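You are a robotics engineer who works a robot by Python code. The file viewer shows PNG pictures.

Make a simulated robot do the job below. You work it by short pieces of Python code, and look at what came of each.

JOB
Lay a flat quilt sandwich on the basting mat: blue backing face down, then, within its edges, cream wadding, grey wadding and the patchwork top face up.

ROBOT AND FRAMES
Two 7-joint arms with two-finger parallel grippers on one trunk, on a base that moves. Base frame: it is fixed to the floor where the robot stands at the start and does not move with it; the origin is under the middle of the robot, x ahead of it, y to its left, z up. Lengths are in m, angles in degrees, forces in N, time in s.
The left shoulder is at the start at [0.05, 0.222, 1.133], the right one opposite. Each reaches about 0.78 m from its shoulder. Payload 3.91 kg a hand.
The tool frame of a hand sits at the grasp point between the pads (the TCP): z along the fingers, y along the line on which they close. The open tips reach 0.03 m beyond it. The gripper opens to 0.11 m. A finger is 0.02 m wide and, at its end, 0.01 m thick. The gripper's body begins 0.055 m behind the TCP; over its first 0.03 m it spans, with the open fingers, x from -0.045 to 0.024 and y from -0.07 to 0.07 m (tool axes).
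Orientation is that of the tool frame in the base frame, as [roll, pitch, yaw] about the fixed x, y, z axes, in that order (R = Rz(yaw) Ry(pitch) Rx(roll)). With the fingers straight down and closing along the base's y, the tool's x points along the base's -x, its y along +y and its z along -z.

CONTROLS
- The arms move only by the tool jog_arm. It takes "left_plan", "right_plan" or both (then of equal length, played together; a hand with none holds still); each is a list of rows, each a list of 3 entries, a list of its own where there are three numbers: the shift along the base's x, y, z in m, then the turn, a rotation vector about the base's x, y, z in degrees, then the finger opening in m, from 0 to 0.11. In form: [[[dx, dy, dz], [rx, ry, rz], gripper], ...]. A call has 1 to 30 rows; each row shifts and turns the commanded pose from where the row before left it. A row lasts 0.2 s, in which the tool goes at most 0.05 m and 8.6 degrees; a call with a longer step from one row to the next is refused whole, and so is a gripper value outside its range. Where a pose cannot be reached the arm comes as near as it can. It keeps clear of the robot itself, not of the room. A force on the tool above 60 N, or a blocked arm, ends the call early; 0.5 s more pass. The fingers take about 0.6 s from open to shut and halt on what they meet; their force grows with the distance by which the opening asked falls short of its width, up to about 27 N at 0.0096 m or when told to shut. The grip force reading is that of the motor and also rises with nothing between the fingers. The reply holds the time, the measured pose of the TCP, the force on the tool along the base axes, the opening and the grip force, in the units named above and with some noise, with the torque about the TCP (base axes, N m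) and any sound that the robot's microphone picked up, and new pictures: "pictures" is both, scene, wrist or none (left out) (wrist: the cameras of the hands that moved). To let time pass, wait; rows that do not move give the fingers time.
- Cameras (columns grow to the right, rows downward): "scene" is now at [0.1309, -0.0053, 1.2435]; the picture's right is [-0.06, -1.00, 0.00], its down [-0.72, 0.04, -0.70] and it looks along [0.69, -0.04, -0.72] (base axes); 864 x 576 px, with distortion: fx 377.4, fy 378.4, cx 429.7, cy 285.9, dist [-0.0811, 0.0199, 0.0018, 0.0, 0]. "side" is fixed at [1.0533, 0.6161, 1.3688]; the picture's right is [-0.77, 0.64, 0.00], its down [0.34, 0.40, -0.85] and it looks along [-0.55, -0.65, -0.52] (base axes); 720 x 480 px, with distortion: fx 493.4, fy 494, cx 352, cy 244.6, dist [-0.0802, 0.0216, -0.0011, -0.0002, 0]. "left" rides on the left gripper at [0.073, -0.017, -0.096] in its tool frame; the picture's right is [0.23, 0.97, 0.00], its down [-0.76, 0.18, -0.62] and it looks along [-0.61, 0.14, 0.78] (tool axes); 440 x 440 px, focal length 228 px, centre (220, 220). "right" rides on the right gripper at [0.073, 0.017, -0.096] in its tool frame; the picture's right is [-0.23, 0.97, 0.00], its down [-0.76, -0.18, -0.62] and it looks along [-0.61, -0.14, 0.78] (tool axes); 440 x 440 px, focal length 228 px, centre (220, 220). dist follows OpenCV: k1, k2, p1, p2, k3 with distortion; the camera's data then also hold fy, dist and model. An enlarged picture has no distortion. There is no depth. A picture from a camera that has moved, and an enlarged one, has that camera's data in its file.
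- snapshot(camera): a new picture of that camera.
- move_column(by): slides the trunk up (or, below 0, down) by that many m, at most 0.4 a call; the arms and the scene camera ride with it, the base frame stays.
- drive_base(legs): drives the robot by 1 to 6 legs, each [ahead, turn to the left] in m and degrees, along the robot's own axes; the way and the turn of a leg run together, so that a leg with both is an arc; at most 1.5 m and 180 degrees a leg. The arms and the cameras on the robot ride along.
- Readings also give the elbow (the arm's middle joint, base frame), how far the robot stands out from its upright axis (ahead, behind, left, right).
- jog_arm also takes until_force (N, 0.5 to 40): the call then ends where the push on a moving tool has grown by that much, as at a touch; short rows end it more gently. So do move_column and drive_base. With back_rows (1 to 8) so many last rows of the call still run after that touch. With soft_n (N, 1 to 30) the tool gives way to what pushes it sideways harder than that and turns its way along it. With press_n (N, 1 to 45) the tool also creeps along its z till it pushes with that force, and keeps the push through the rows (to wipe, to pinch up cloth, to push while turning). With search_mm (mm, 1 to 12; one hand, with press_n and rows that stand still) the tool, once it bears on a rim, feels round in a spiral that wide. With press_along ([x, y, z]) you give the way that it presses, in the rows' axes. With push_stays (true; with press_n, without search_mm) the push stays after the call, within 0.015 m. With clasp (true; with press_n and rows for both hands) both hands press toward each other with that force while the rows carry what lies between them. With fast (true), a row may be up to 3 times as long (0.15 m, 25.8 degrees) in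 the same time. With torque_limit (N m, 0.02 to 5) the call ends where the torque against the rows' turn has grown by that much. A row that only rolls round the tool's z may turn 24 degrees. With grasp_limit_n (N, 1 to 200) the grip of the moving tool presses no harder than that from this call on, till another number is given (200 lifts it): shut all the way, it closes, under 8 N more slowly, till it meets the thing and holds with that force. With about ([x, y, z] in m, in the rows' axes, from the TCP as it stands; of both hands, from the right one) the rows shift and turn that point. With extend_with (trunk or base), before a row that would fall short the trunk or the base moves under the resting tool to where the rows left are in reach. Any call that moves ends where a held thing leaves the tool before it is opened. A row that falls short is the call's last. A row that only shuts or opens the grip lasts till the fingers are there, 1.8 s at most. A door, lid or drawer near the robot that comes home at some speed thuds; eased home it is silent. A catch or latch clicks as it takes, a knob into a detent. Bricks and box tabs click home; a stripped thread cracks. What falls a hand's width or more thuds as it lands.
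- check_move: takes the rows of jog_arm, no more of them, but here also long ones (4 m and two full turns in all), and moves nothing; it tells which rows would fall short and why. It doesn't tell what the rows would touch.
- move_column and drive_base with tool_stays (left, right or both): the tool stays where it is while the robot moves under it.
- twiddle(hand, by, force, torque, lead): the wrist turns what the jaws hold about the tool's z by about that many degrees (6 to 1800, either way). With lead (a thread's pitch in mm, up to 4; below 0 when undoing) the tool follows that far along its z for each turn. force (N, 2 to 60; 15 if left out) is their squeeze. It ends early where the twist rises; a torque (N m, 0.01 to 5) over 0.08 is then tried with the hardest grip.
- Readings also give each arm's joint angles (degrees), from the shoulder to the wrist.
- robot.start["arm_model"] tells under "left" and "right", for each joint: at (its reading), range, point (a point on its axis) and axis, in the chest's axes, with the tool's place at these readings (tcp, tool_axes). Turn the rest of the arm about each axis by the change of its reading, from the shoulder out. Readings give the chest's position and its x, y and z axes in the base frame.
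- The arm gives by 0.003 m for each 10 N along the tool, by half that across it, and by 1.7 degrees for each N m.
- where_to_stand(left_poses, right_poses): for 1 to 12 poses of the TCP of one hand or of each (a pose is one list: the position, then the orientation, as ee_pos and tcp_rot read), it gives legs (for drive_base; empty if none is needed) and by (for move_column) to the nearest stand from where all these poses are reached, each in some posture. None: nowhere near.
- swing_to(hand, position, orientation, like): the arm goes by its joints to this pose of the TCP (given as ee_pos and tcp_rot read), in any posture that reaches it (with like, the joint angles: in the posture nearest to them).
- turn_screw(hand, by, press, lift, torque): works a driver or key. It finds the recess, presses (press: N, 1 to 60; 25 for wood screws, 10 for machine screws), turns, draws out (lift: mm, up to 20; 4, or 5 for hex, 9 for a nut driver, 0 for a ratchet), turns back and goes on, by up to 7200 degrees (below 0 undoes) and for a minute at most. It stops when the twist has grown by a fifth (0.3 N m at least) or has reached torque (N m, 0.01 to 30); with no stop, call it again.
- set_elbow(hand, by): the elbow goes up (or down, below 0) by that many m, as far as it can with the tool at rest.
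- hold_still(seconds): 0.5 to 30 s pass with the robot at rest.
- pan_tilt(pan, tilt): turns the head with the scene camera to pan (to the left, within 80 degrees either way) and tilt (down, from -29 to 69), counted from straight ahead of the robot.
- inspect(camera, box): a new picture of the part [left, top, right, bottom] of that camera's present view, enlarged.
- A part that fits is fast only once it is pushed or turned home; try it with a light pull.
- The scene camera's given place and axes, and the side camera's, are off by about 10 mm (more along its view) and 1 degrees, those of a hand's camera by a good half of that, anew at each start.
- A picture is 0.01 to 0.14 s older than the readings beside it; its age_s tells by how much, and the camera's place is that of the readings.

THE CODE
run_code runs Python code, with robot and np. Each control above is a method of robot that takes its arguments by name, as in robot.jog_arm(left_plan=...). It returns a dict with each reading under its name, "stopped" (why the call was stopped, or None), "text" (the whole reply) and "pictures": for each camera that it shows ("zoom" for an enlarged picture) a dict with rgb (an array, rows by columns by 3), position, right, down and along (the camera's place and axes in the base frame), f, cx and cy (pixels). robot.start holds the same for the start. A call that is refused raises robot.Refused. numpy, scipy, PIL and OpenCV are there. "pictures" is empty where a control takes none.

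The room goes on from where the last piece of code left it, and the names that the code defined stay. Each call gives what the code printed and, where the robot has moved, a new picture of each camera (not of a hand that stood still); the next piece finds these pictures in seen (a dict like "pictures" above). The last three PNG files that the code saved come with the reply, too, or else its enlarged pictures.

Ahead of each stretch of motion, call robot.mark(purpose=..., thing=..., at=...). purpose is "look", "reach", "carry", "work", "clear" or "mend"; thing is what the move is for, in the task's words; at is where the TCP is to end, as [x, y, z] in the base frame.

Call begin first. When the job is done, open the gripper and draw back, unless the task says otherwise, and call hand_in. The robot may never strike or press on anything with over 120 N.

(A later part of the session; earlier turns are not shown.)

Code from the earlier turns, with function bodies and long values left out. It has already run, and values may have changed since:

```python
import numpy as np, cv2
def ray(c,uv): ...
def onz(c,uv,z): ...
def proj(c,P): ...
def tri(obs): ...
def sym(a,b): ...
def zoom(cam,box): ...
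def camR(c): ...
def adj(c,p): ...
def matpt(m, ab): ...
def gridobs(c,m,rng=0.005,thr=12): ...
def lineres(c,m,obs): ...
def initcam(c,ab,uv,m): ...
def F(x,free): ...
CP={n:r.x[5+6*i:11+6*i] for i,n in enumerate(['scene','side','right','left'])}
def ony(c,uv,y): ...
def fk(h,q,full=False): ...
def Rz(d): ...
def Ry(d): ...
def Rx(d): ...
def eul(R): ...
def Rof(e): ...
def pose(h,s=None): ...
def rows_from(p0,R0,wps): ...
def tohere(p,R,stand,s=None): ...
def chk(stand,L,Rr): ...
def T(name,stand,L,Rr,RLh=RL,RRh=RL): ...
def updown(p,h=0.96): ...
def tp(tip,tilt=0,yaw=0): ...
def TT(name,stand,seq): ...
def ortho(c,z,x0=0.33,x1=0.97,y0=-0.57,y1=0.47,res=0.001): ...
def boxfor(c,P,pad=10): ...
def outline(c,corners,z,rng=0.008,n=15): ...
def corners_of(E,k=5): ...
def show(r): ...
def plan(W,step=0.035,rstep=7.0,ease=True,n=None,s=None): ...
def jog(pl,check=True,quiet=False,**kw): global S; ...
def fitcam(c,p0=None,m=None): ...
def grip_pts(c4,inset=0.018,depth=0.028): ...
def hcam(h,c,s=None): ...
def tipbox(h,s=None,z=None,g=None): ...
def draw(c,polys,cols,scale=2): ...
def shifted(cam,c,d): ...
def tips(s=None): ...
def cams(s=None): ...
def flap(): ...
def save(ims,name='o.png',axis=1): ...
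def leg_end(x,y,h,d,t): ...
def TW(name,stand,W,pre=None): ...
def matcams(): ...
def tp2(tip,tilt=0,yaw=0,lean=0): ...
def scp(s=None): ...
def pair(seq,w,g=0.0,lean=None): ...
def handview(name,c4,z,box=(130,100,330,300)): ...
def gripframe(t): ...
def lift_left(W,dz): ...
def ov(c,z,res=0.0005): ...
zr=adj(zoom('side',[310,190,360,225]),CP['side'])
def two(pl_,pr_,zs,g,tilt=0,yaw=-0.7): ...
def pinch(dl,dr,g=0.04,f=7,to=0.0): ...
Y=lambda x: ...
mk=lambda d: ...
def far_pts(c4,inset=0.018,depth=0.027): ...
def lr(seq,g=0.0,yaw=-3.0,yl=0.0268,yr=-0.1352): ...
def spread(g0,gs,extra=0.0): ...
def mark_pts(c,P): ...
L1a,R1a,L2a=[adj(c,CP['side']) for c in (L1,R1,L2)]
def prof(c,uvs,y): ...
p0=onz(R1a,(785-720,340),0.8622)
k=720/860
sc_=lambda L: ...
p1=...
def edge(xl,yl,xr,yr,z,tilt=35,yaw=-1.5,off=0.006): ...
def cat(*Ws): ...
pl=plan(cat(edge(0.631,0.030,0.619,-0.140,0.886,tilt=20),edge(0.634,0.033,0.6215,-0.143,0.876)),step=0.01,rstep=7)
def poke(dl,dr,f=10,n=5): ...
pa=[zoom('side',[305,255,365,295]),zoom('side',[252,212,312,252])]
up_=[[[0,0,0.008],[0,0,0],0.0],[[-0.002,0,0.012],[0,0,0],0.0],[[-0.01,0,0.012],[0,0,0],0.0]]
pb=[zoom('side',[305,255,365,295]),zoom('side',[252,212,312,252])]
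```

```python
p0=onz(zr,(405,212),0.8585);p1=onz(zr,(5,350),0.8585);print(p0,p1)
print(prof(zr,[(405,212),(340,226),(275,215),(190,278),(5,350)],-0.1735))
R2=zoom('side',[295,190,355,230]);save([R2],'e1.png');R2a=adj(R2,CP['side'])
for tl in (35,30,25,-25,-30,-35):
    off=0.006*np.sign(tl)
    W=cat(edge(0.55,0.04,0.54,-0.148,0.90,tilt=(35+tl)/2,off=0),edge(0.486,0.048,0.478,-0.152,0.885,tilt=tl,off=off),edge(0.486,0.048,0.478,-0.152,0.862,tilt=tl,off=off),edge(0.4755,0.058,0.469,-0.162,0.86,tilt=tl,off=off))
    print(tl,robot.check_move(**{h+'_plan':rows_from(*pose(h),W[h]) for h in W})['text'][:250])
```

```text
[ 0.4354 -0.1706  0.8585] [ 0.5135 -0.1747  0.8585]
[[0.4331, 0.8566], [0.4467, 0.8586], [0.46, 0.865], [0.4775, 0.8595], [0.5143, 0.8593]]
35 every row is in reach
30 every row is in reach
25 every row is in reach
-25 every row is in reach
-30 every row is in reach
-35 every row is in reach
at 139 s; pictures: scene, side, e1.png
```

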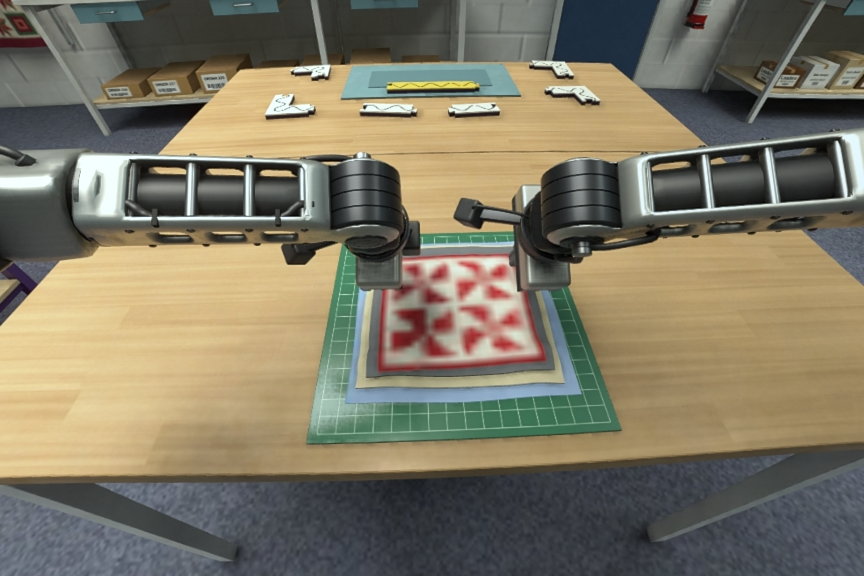

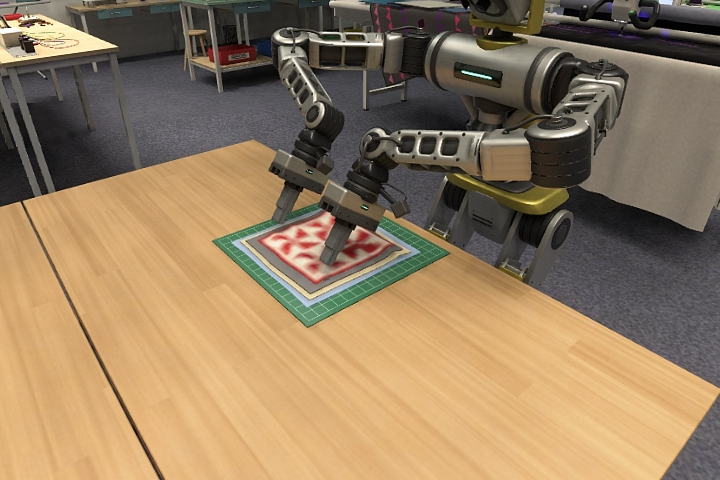

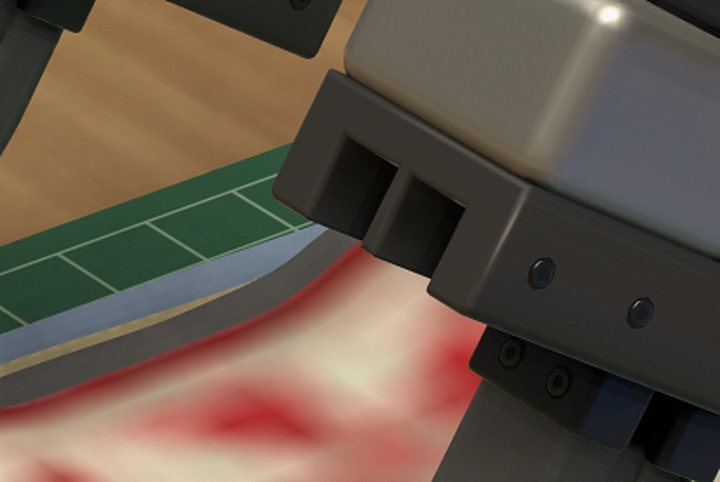

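```python
pl=plan(cat(edge(0.55,0.042,0.54,-0.148,0.897),edge(0.492,0.048,0.483,-0.152,0.888),edge(0.4855,0.048,0.477,-0.152,0.879)),step=0.028,rstep=7);print(len(pl['left_plan']))
robot.mark(purpose='work',thing='grey wadding',at=[0.474,0.048,0.889])
r=jog(pl); print(tips())
save([zoom('side',[370,228,430,268]),zoom('side',[300,190,360,230])],'e1.png')
```

```text
8
left pos [0.4744, 0.0503, 0.9034] rot [145.1, 0.0, 88.6] F [0.0, 0.7, 0.1] M [0.0, -0.01, 0.02] gap 0.0 grip 21.0 q [83.6, 24.6, -103.5, 128.5, 41.4, -90.7, 16.6]
right pos [0.4652, -0.152, 0.9028] rot [144.7, 0.2, 88.5] F [0.0, 0.8, 0.5] M [-0.01, 0.0, 0.02] gap 0.0 grip 21.6 q [90.2, 47.1, -113.3, 140.2, -143.4, 82.3, 14.3]
stopped None base [0.0974, 0.0011, 0.3] chest [0.0973, 0.0008, 1.145] t 141.1
{'left': array([0.4916, 0.0499, 0.8788]), 'right': array([ 0.4825, -0.1525,  0.8783])}
at 141 s; pictures: scene, right, left, side, e1.png
```

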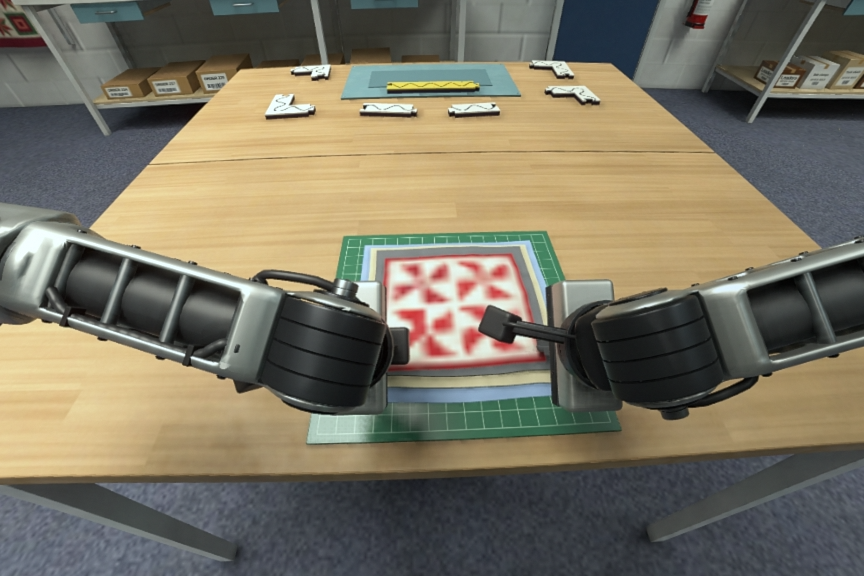

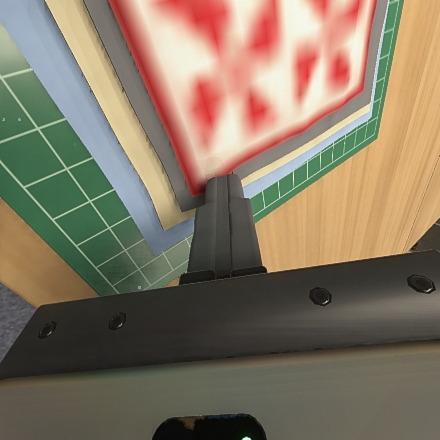

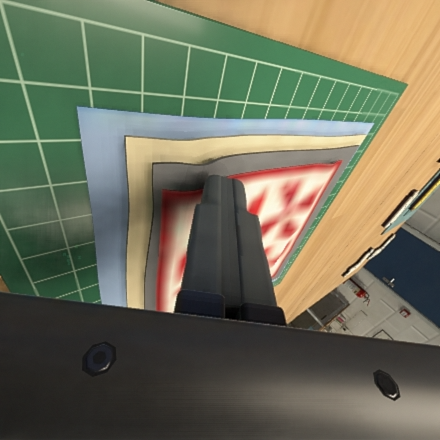

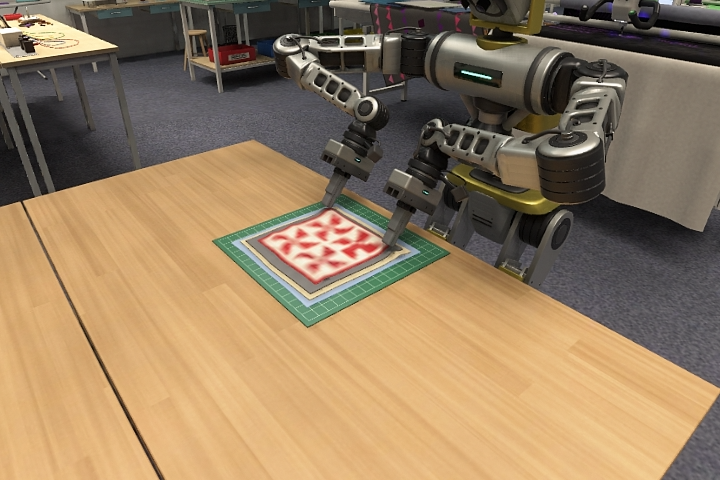

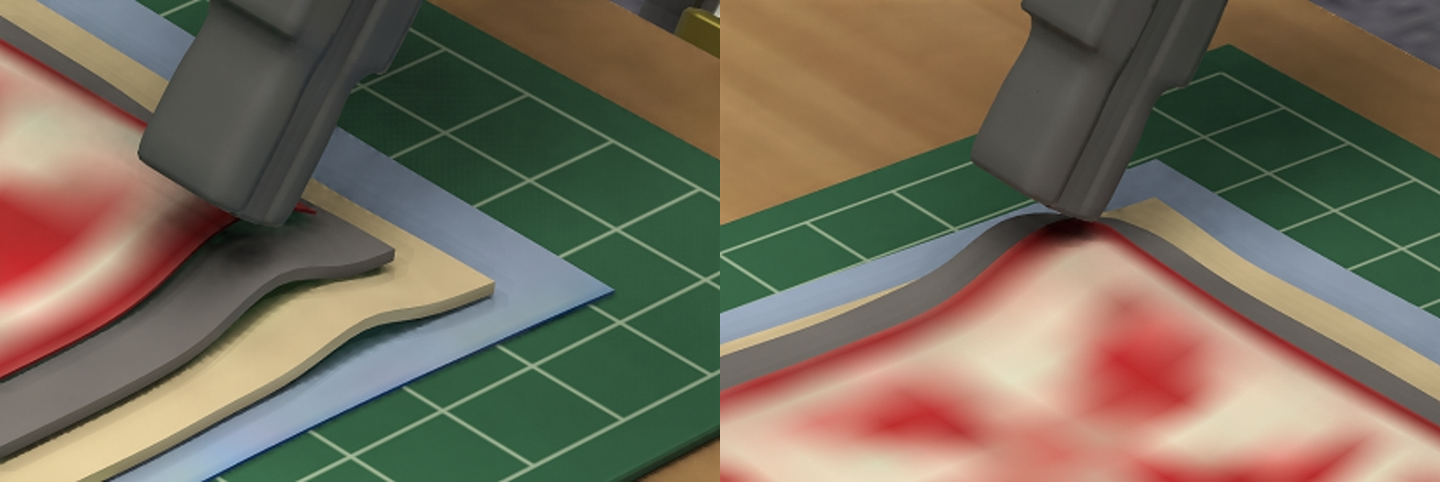

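```python
r=poke([0.0,-0.001,-0.007],[0.0,-0.001,-0.007],f=12,n=5); print(tips())
pa=[zoom('side',[370,228,430,268]),zoom('side',[300,190,360,230])]
t=tips()
W=cat(edge(t['left'][0]-0.006,t['left'][1],t['right'][0]-0.006,t['right'][1],0.876,tilt=34),edge(0.4755,0.057,0.4675,-0.161,0.878,tilt=32))
pl=plan(W,step=0.009,rstep=7);print(len(pl['left_plan']))
robot.mark(purpose='work',thing='cream wadding',at=[0.466,0.057,0.888])
r=jog(pl,quiet=True); print(tips())
pb=[zoom('side',[370,228,430,268]),zoom('side',[300,190,360,230])]
save(pa,'e1.png');save(pb,'e2.png')
```

```text
left pos [0.4738, 0.0486, 0.8881] rot [144.3, 0.2, 88.6] F [-0.2, 1.1, 13.4] M [0.02, -0.13, 0.02] gap 0.0 grip 21.8 q [81.4, 24.0, -105.5, 127.2, 37.7, -89.9, 17.4]
right pos [0.4671, -0.1518, 0.8868] rot [144.1, 0.1, 88.4] F [-1.1, -2.2, 13.0] M [-0.04, -0.16, 0.0] gap 0.0 grip 21.3 q [87.4, 46.9, -114.9, 139.1, -147.9, 81.6, 15.2]
stopped None base [0.0974, 0.0011, 0.3] chest [0.0971, 0.0023, 1.1444] t 142.5
{'left': array([0.4913, 0.0481, 0.8637]), 'right': array([ 0.4847, -0.1523,  0.8625])}
6
{'left': array([0.481 , 0.0561, 0.8725]), 'right': array([ 0.4727, -0.1624,  0.8738])}
at 144 s; pictures: scene, right, left, side, e1.png, e2.png
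```

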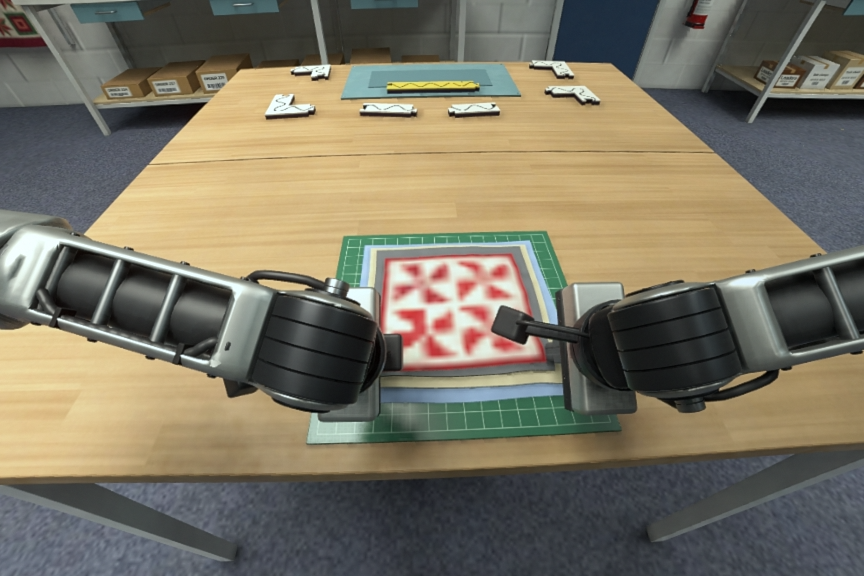

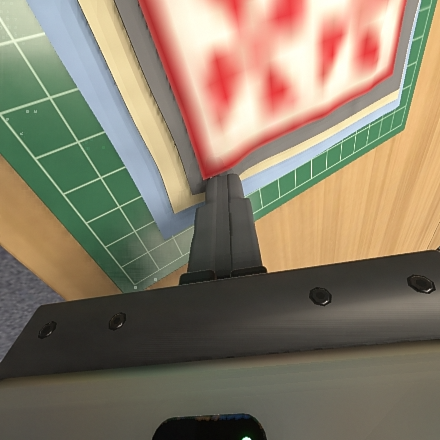

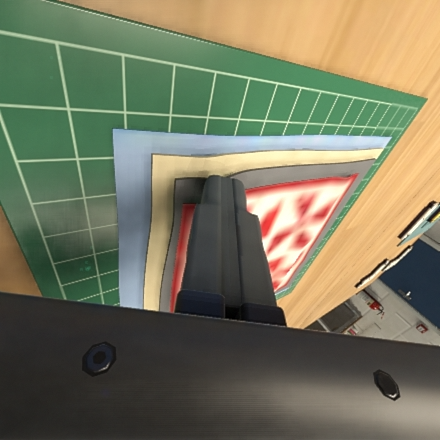

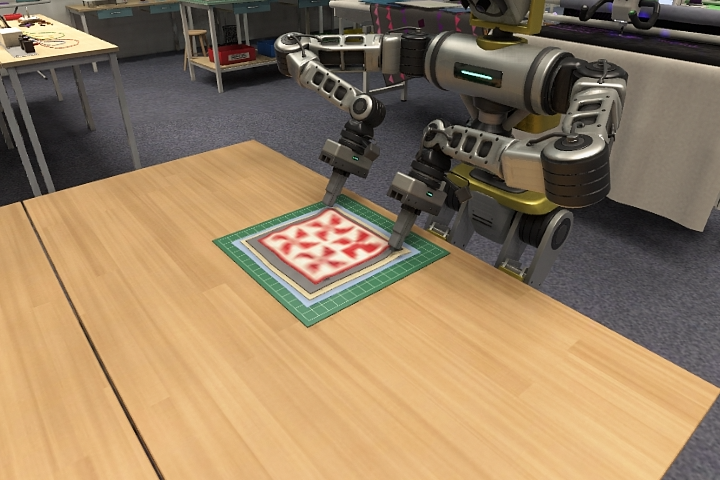

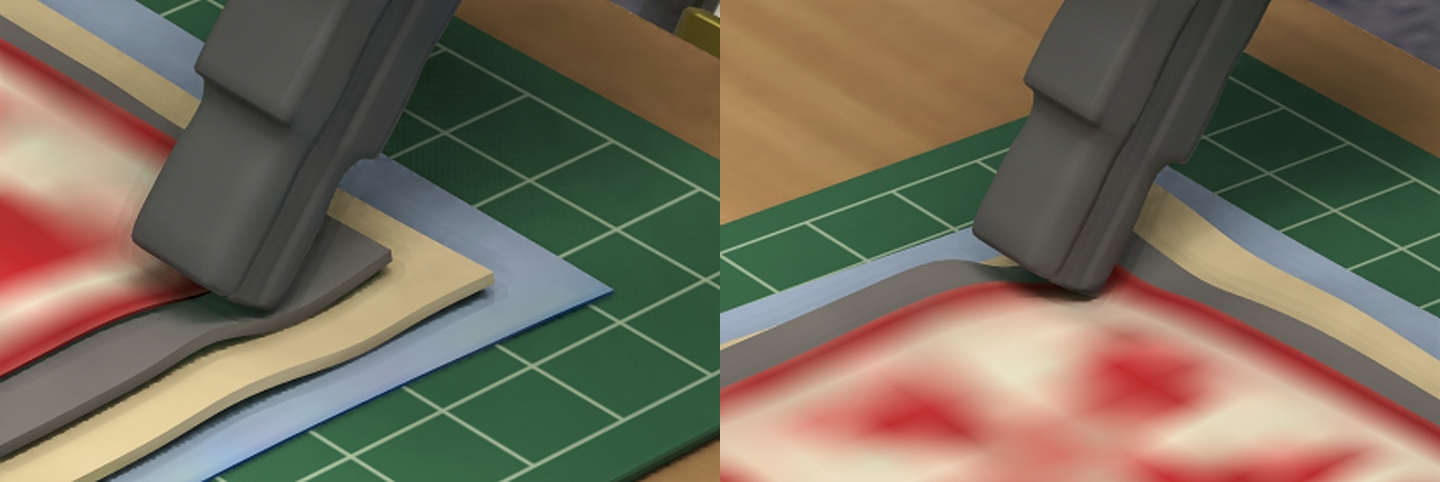

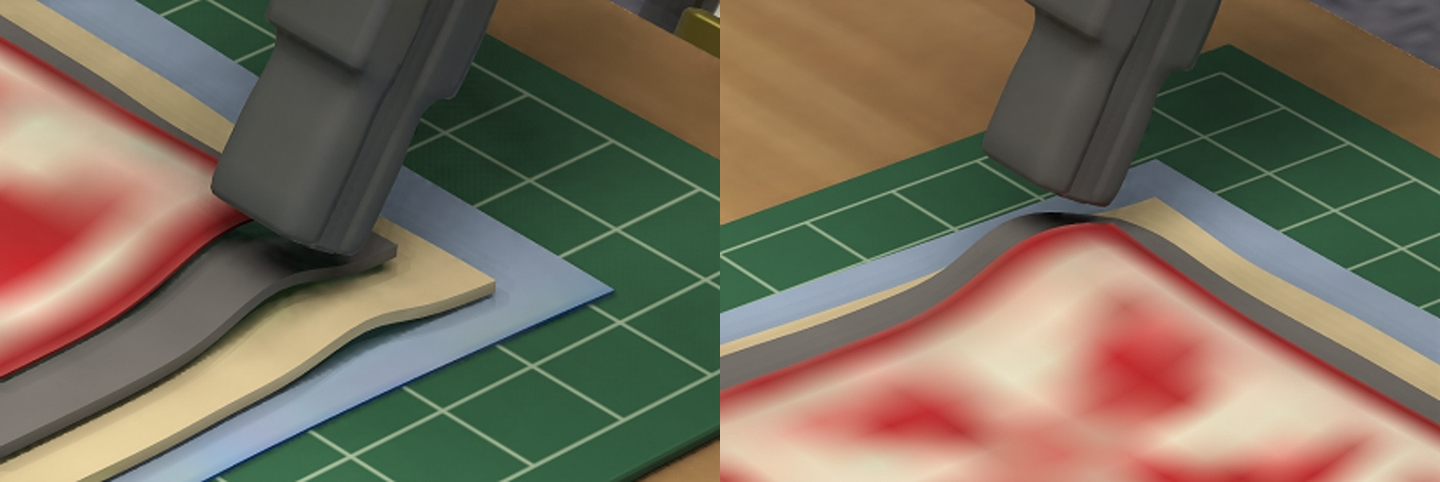

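```python
r=poke([0.0,0.001,-0.004],[0.0,0.0,-0.005],f=14,n=5); print(tips())
pa=[zoom('side',[370,228,430,268]),zoom('side',[300,190,360,230])]
up_=[[[0,0,0.01],[0,0,0],0.0],[[0,0,0.014],[0,1,0],0.0],[[0.0,0,0.014],[0,2,0],0.0]]
robot.mark(purpose='clear',thing='cream wadding',at=[0.466,0.057,0.922])
r=jog({'left_plan':up_,'right_plan':up_},quiet=True); print(tips())
pb=[zoom('side',[370,228,430,268]),zoom('side',[300,190,360,230])]
save(pa,'e1.png');save(pb,'e2.png')
```

```text
left pos [0.4662, 0.0575, 0.8883] rot [147.6, -0.1, 88.5] F [-1.0, 0.0, 12.5] M [-0.03, -0.13, 0.01] gap 0.0 grip 20.7 q [81.3, 26.2, -104.2, 128.6, 41.2, -89.5, 15.7]
right pos [0.4569, -0.1601, 0.8885] rot [148.0, -0.1, 88.6] F [-0.7, -2.7, 14.2] M [0.02, -0.09, -0.03] gap 0.0 grip 20.9 q [88.0, 49.9, -113.8, 139.9, -143.1, 79.8, 12.1]
stopped None base [0.0974, 0.0011, 0.3] chest [0.0969, 0.0007, 1.1446] t 145.4
{'left': array([0.4823, 0.0571, 0.863 ]), 'right': array([ 0.4728, -0.1604,  0.8631])}
{'left': array([0.4802, 0.0579, 0.8924]), 'right': array([ 0.4718, -0.1606,  0.8938])}
at 146 s; pictures: scene, right, left, side, e1.png, e2.png
```

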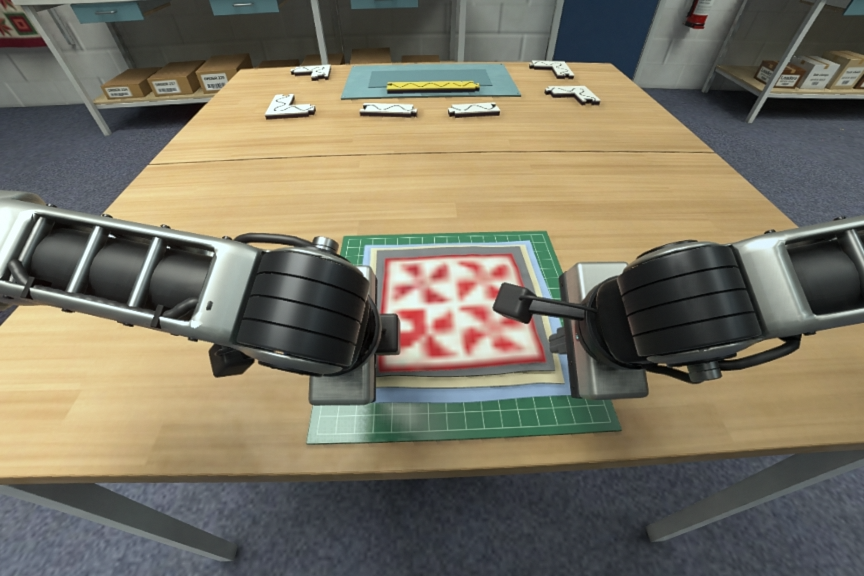

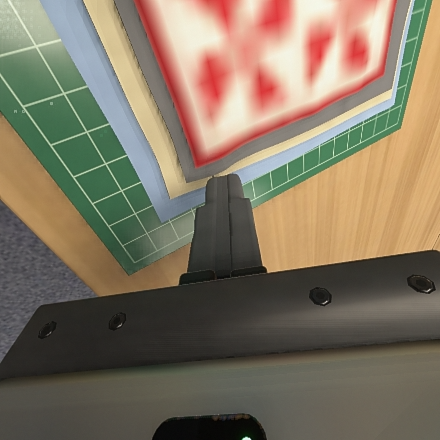

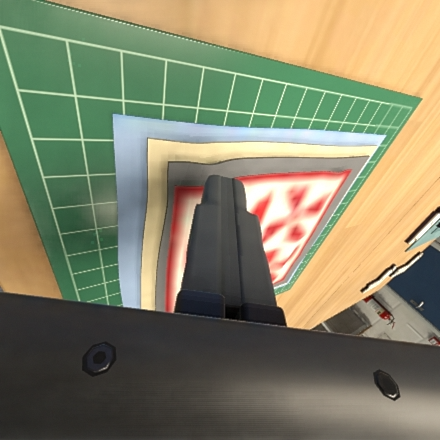

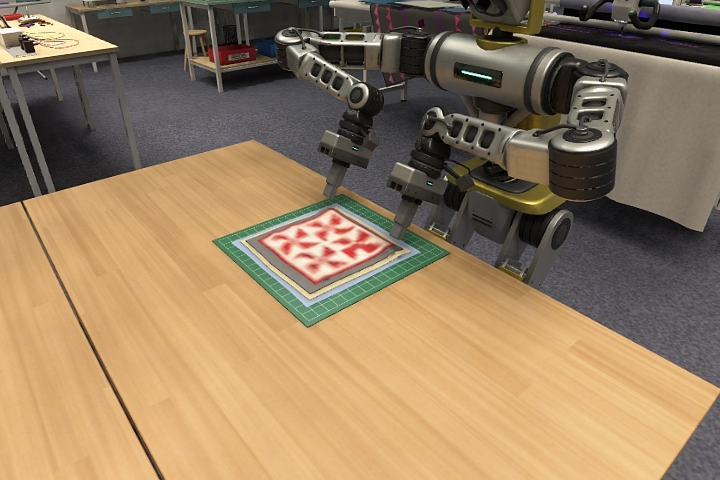

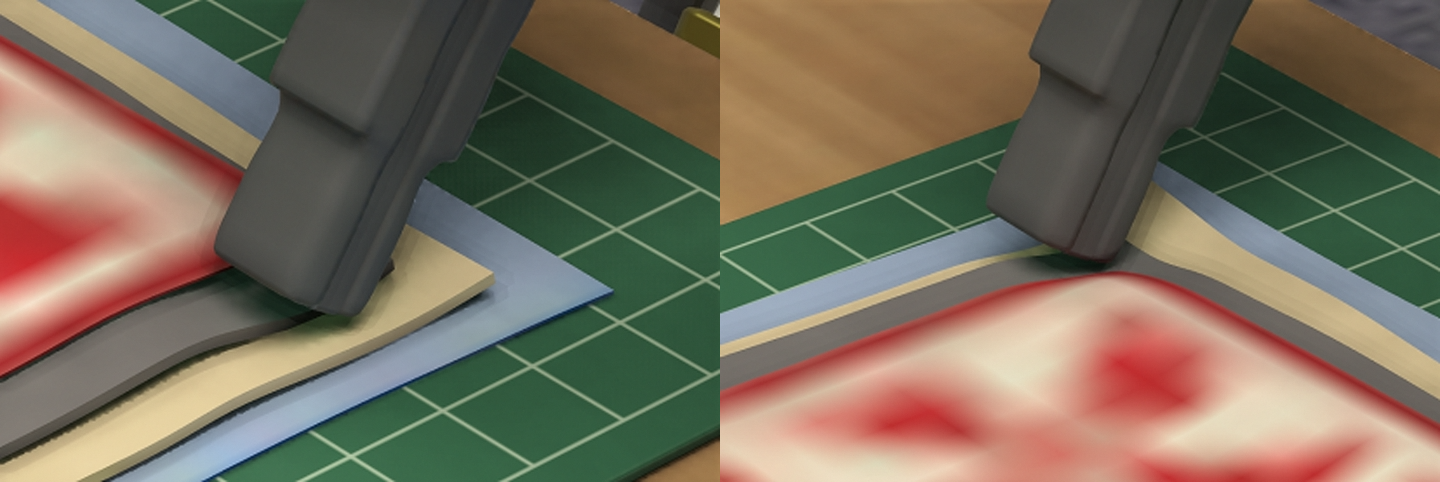

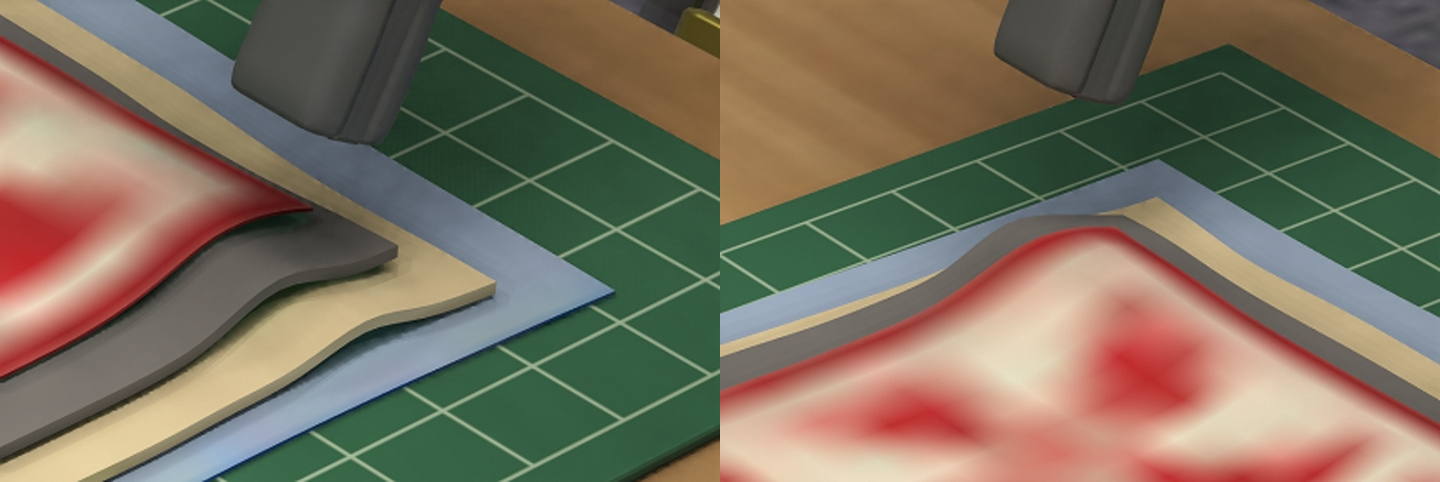

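```python
W={'left':[(*tp2((0.475,0.09,0.95),22,-1,0),0.04),(*tp2((0.46,0.23,1.02),10,0,0),0.09)],'right':[(*tp2((0.47,-0.19,0.95),22,-1,0),0.04),(*tp2((0.46,-0.33,1.02),10,0,0),0.09)]}
pl=plan(W,step=0.035,rstep=6);print(len(pl['left_plan']))
robot.mark(purpose='clear',thing='quilt sandwich',at=[0.455,0.23,1.05])
r=jog(pl)
cs,cd=matcams()
Cs_,Cd_=adj(cs,scp()),adj(cd,CP['side'])
save([ov(Cs_,0.859),ov(Cd_,0.859)],'f1.png'); save([cs,cd],'f2.png')
p,n,sv=fitcam(cs,scp());print('mat vs start',p[:3]-scp()[:3],np.degrees(p[3:]-scp()[3:]),n,sv)
```

```text
10
left pos [0.4549, 0.2307, 1.0488] rot [169.9, 0.4, 90.1] F [-0.1, 0.1, 0.7] M [0.0, 0.0, -0.04] gap 0.0899 grip 0.0 q [96.5, 63.4, -76.4, 128.6, 95.4, -98.7, -24.6]
right pos [0.4545, -0.3315, 1.0504] rot [170.2, 0.4, 89.9] F [-0.1, 0.2, 0.4] M [-0.02, -0.01, 0.01] gap 0.0898 grip 0.1 q [110.6, 81.5, -92.0, 124.3, -84.1, 96.5, -46.8]
stopped None base [0.0974, 0.0011, 0.3] chest [0.0982, -0.0006, 1.145] t 149.2
mat vs start [ 0.0003  0.0002 -0.0001] [-0.0141  0.0084  0.0005] 165 0.1322585406270872
at 149 s; pictures: scene, right, left, side, f1.png, f2.png
```

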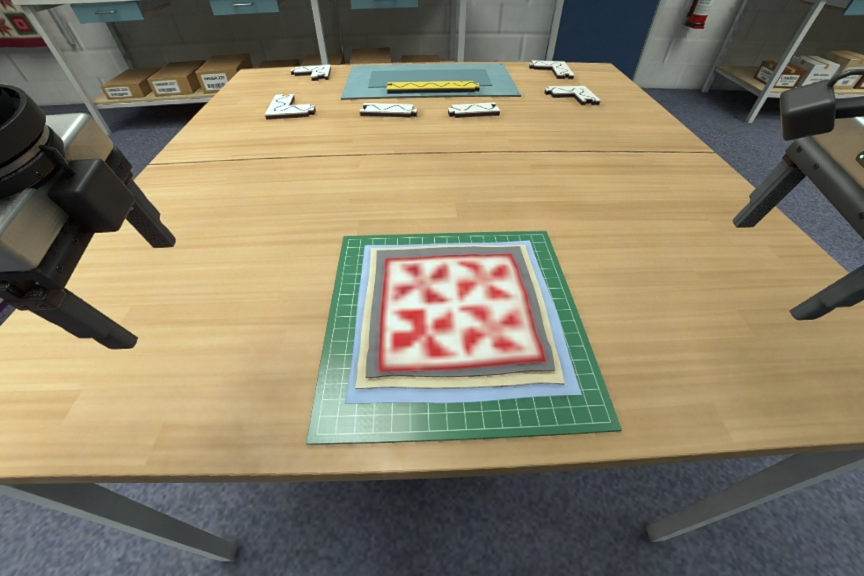

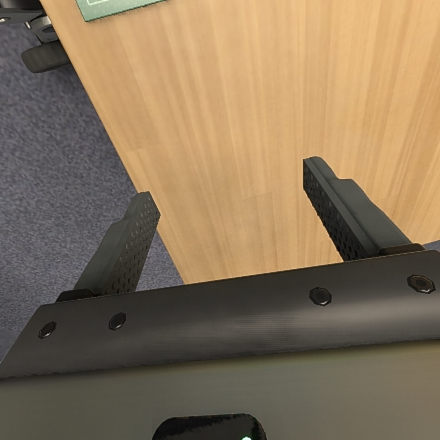

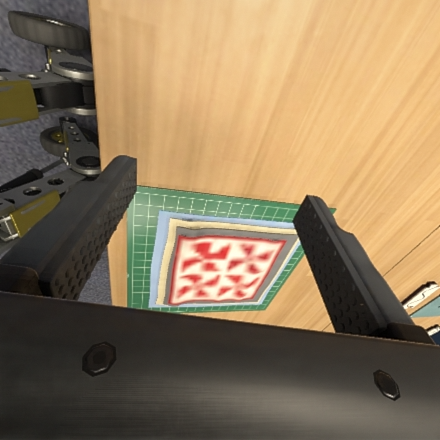

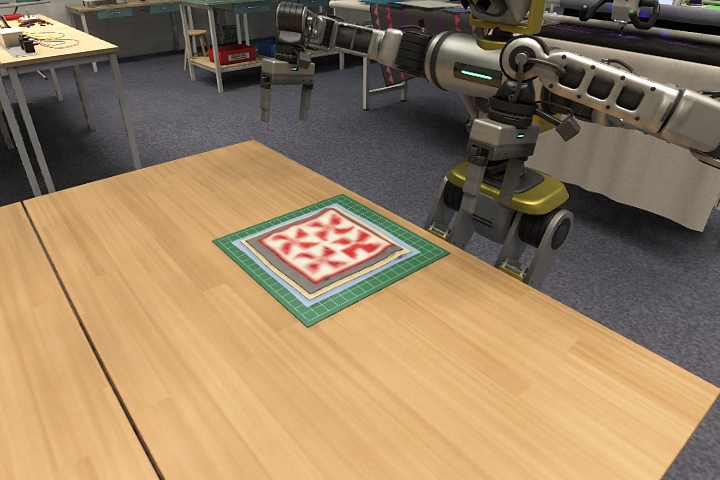

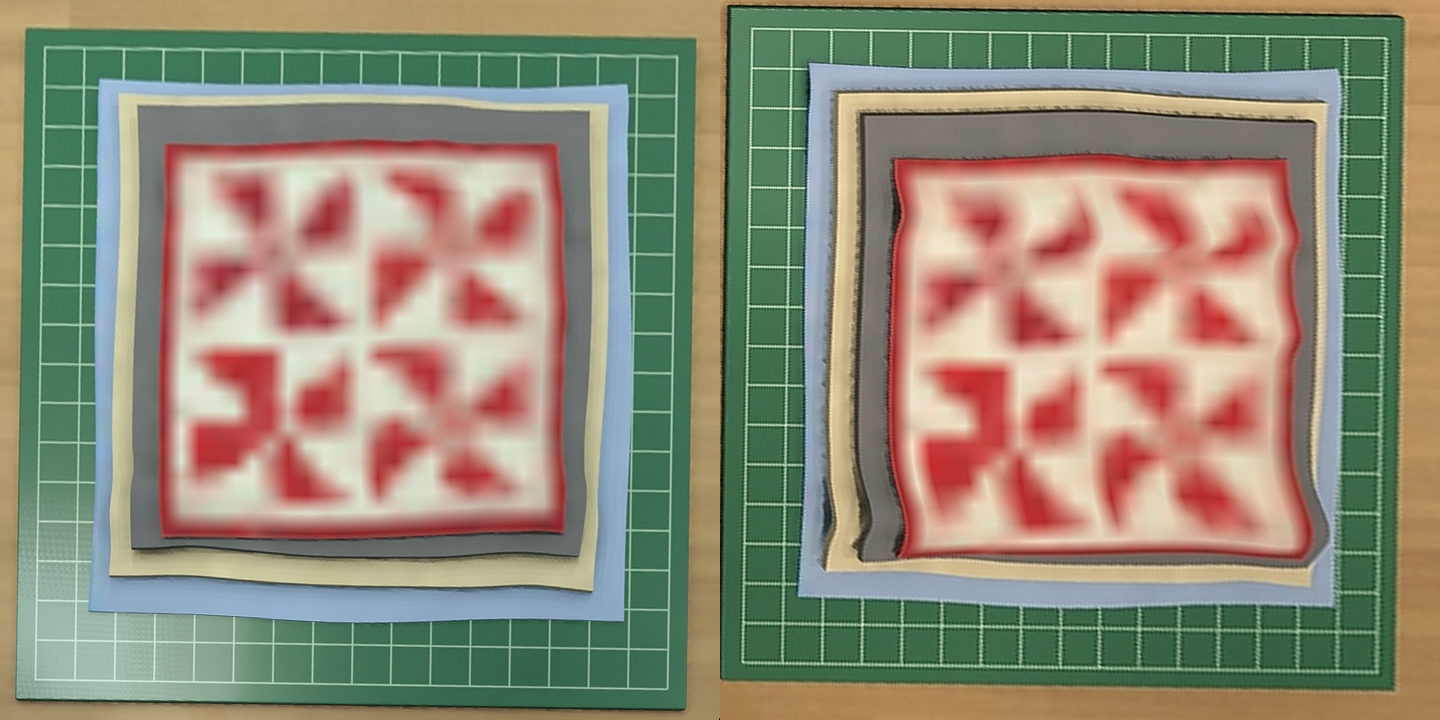

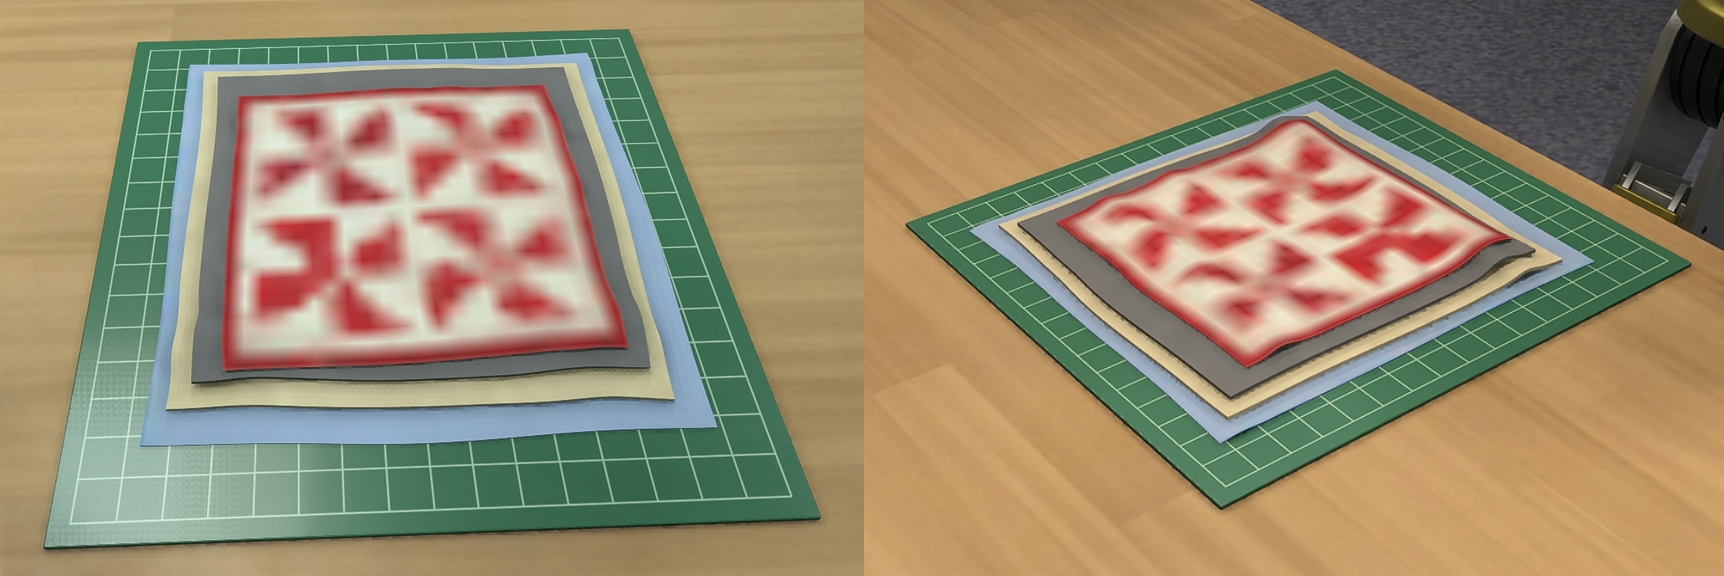

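Request:
hand_in()

```text
Handed in.
```

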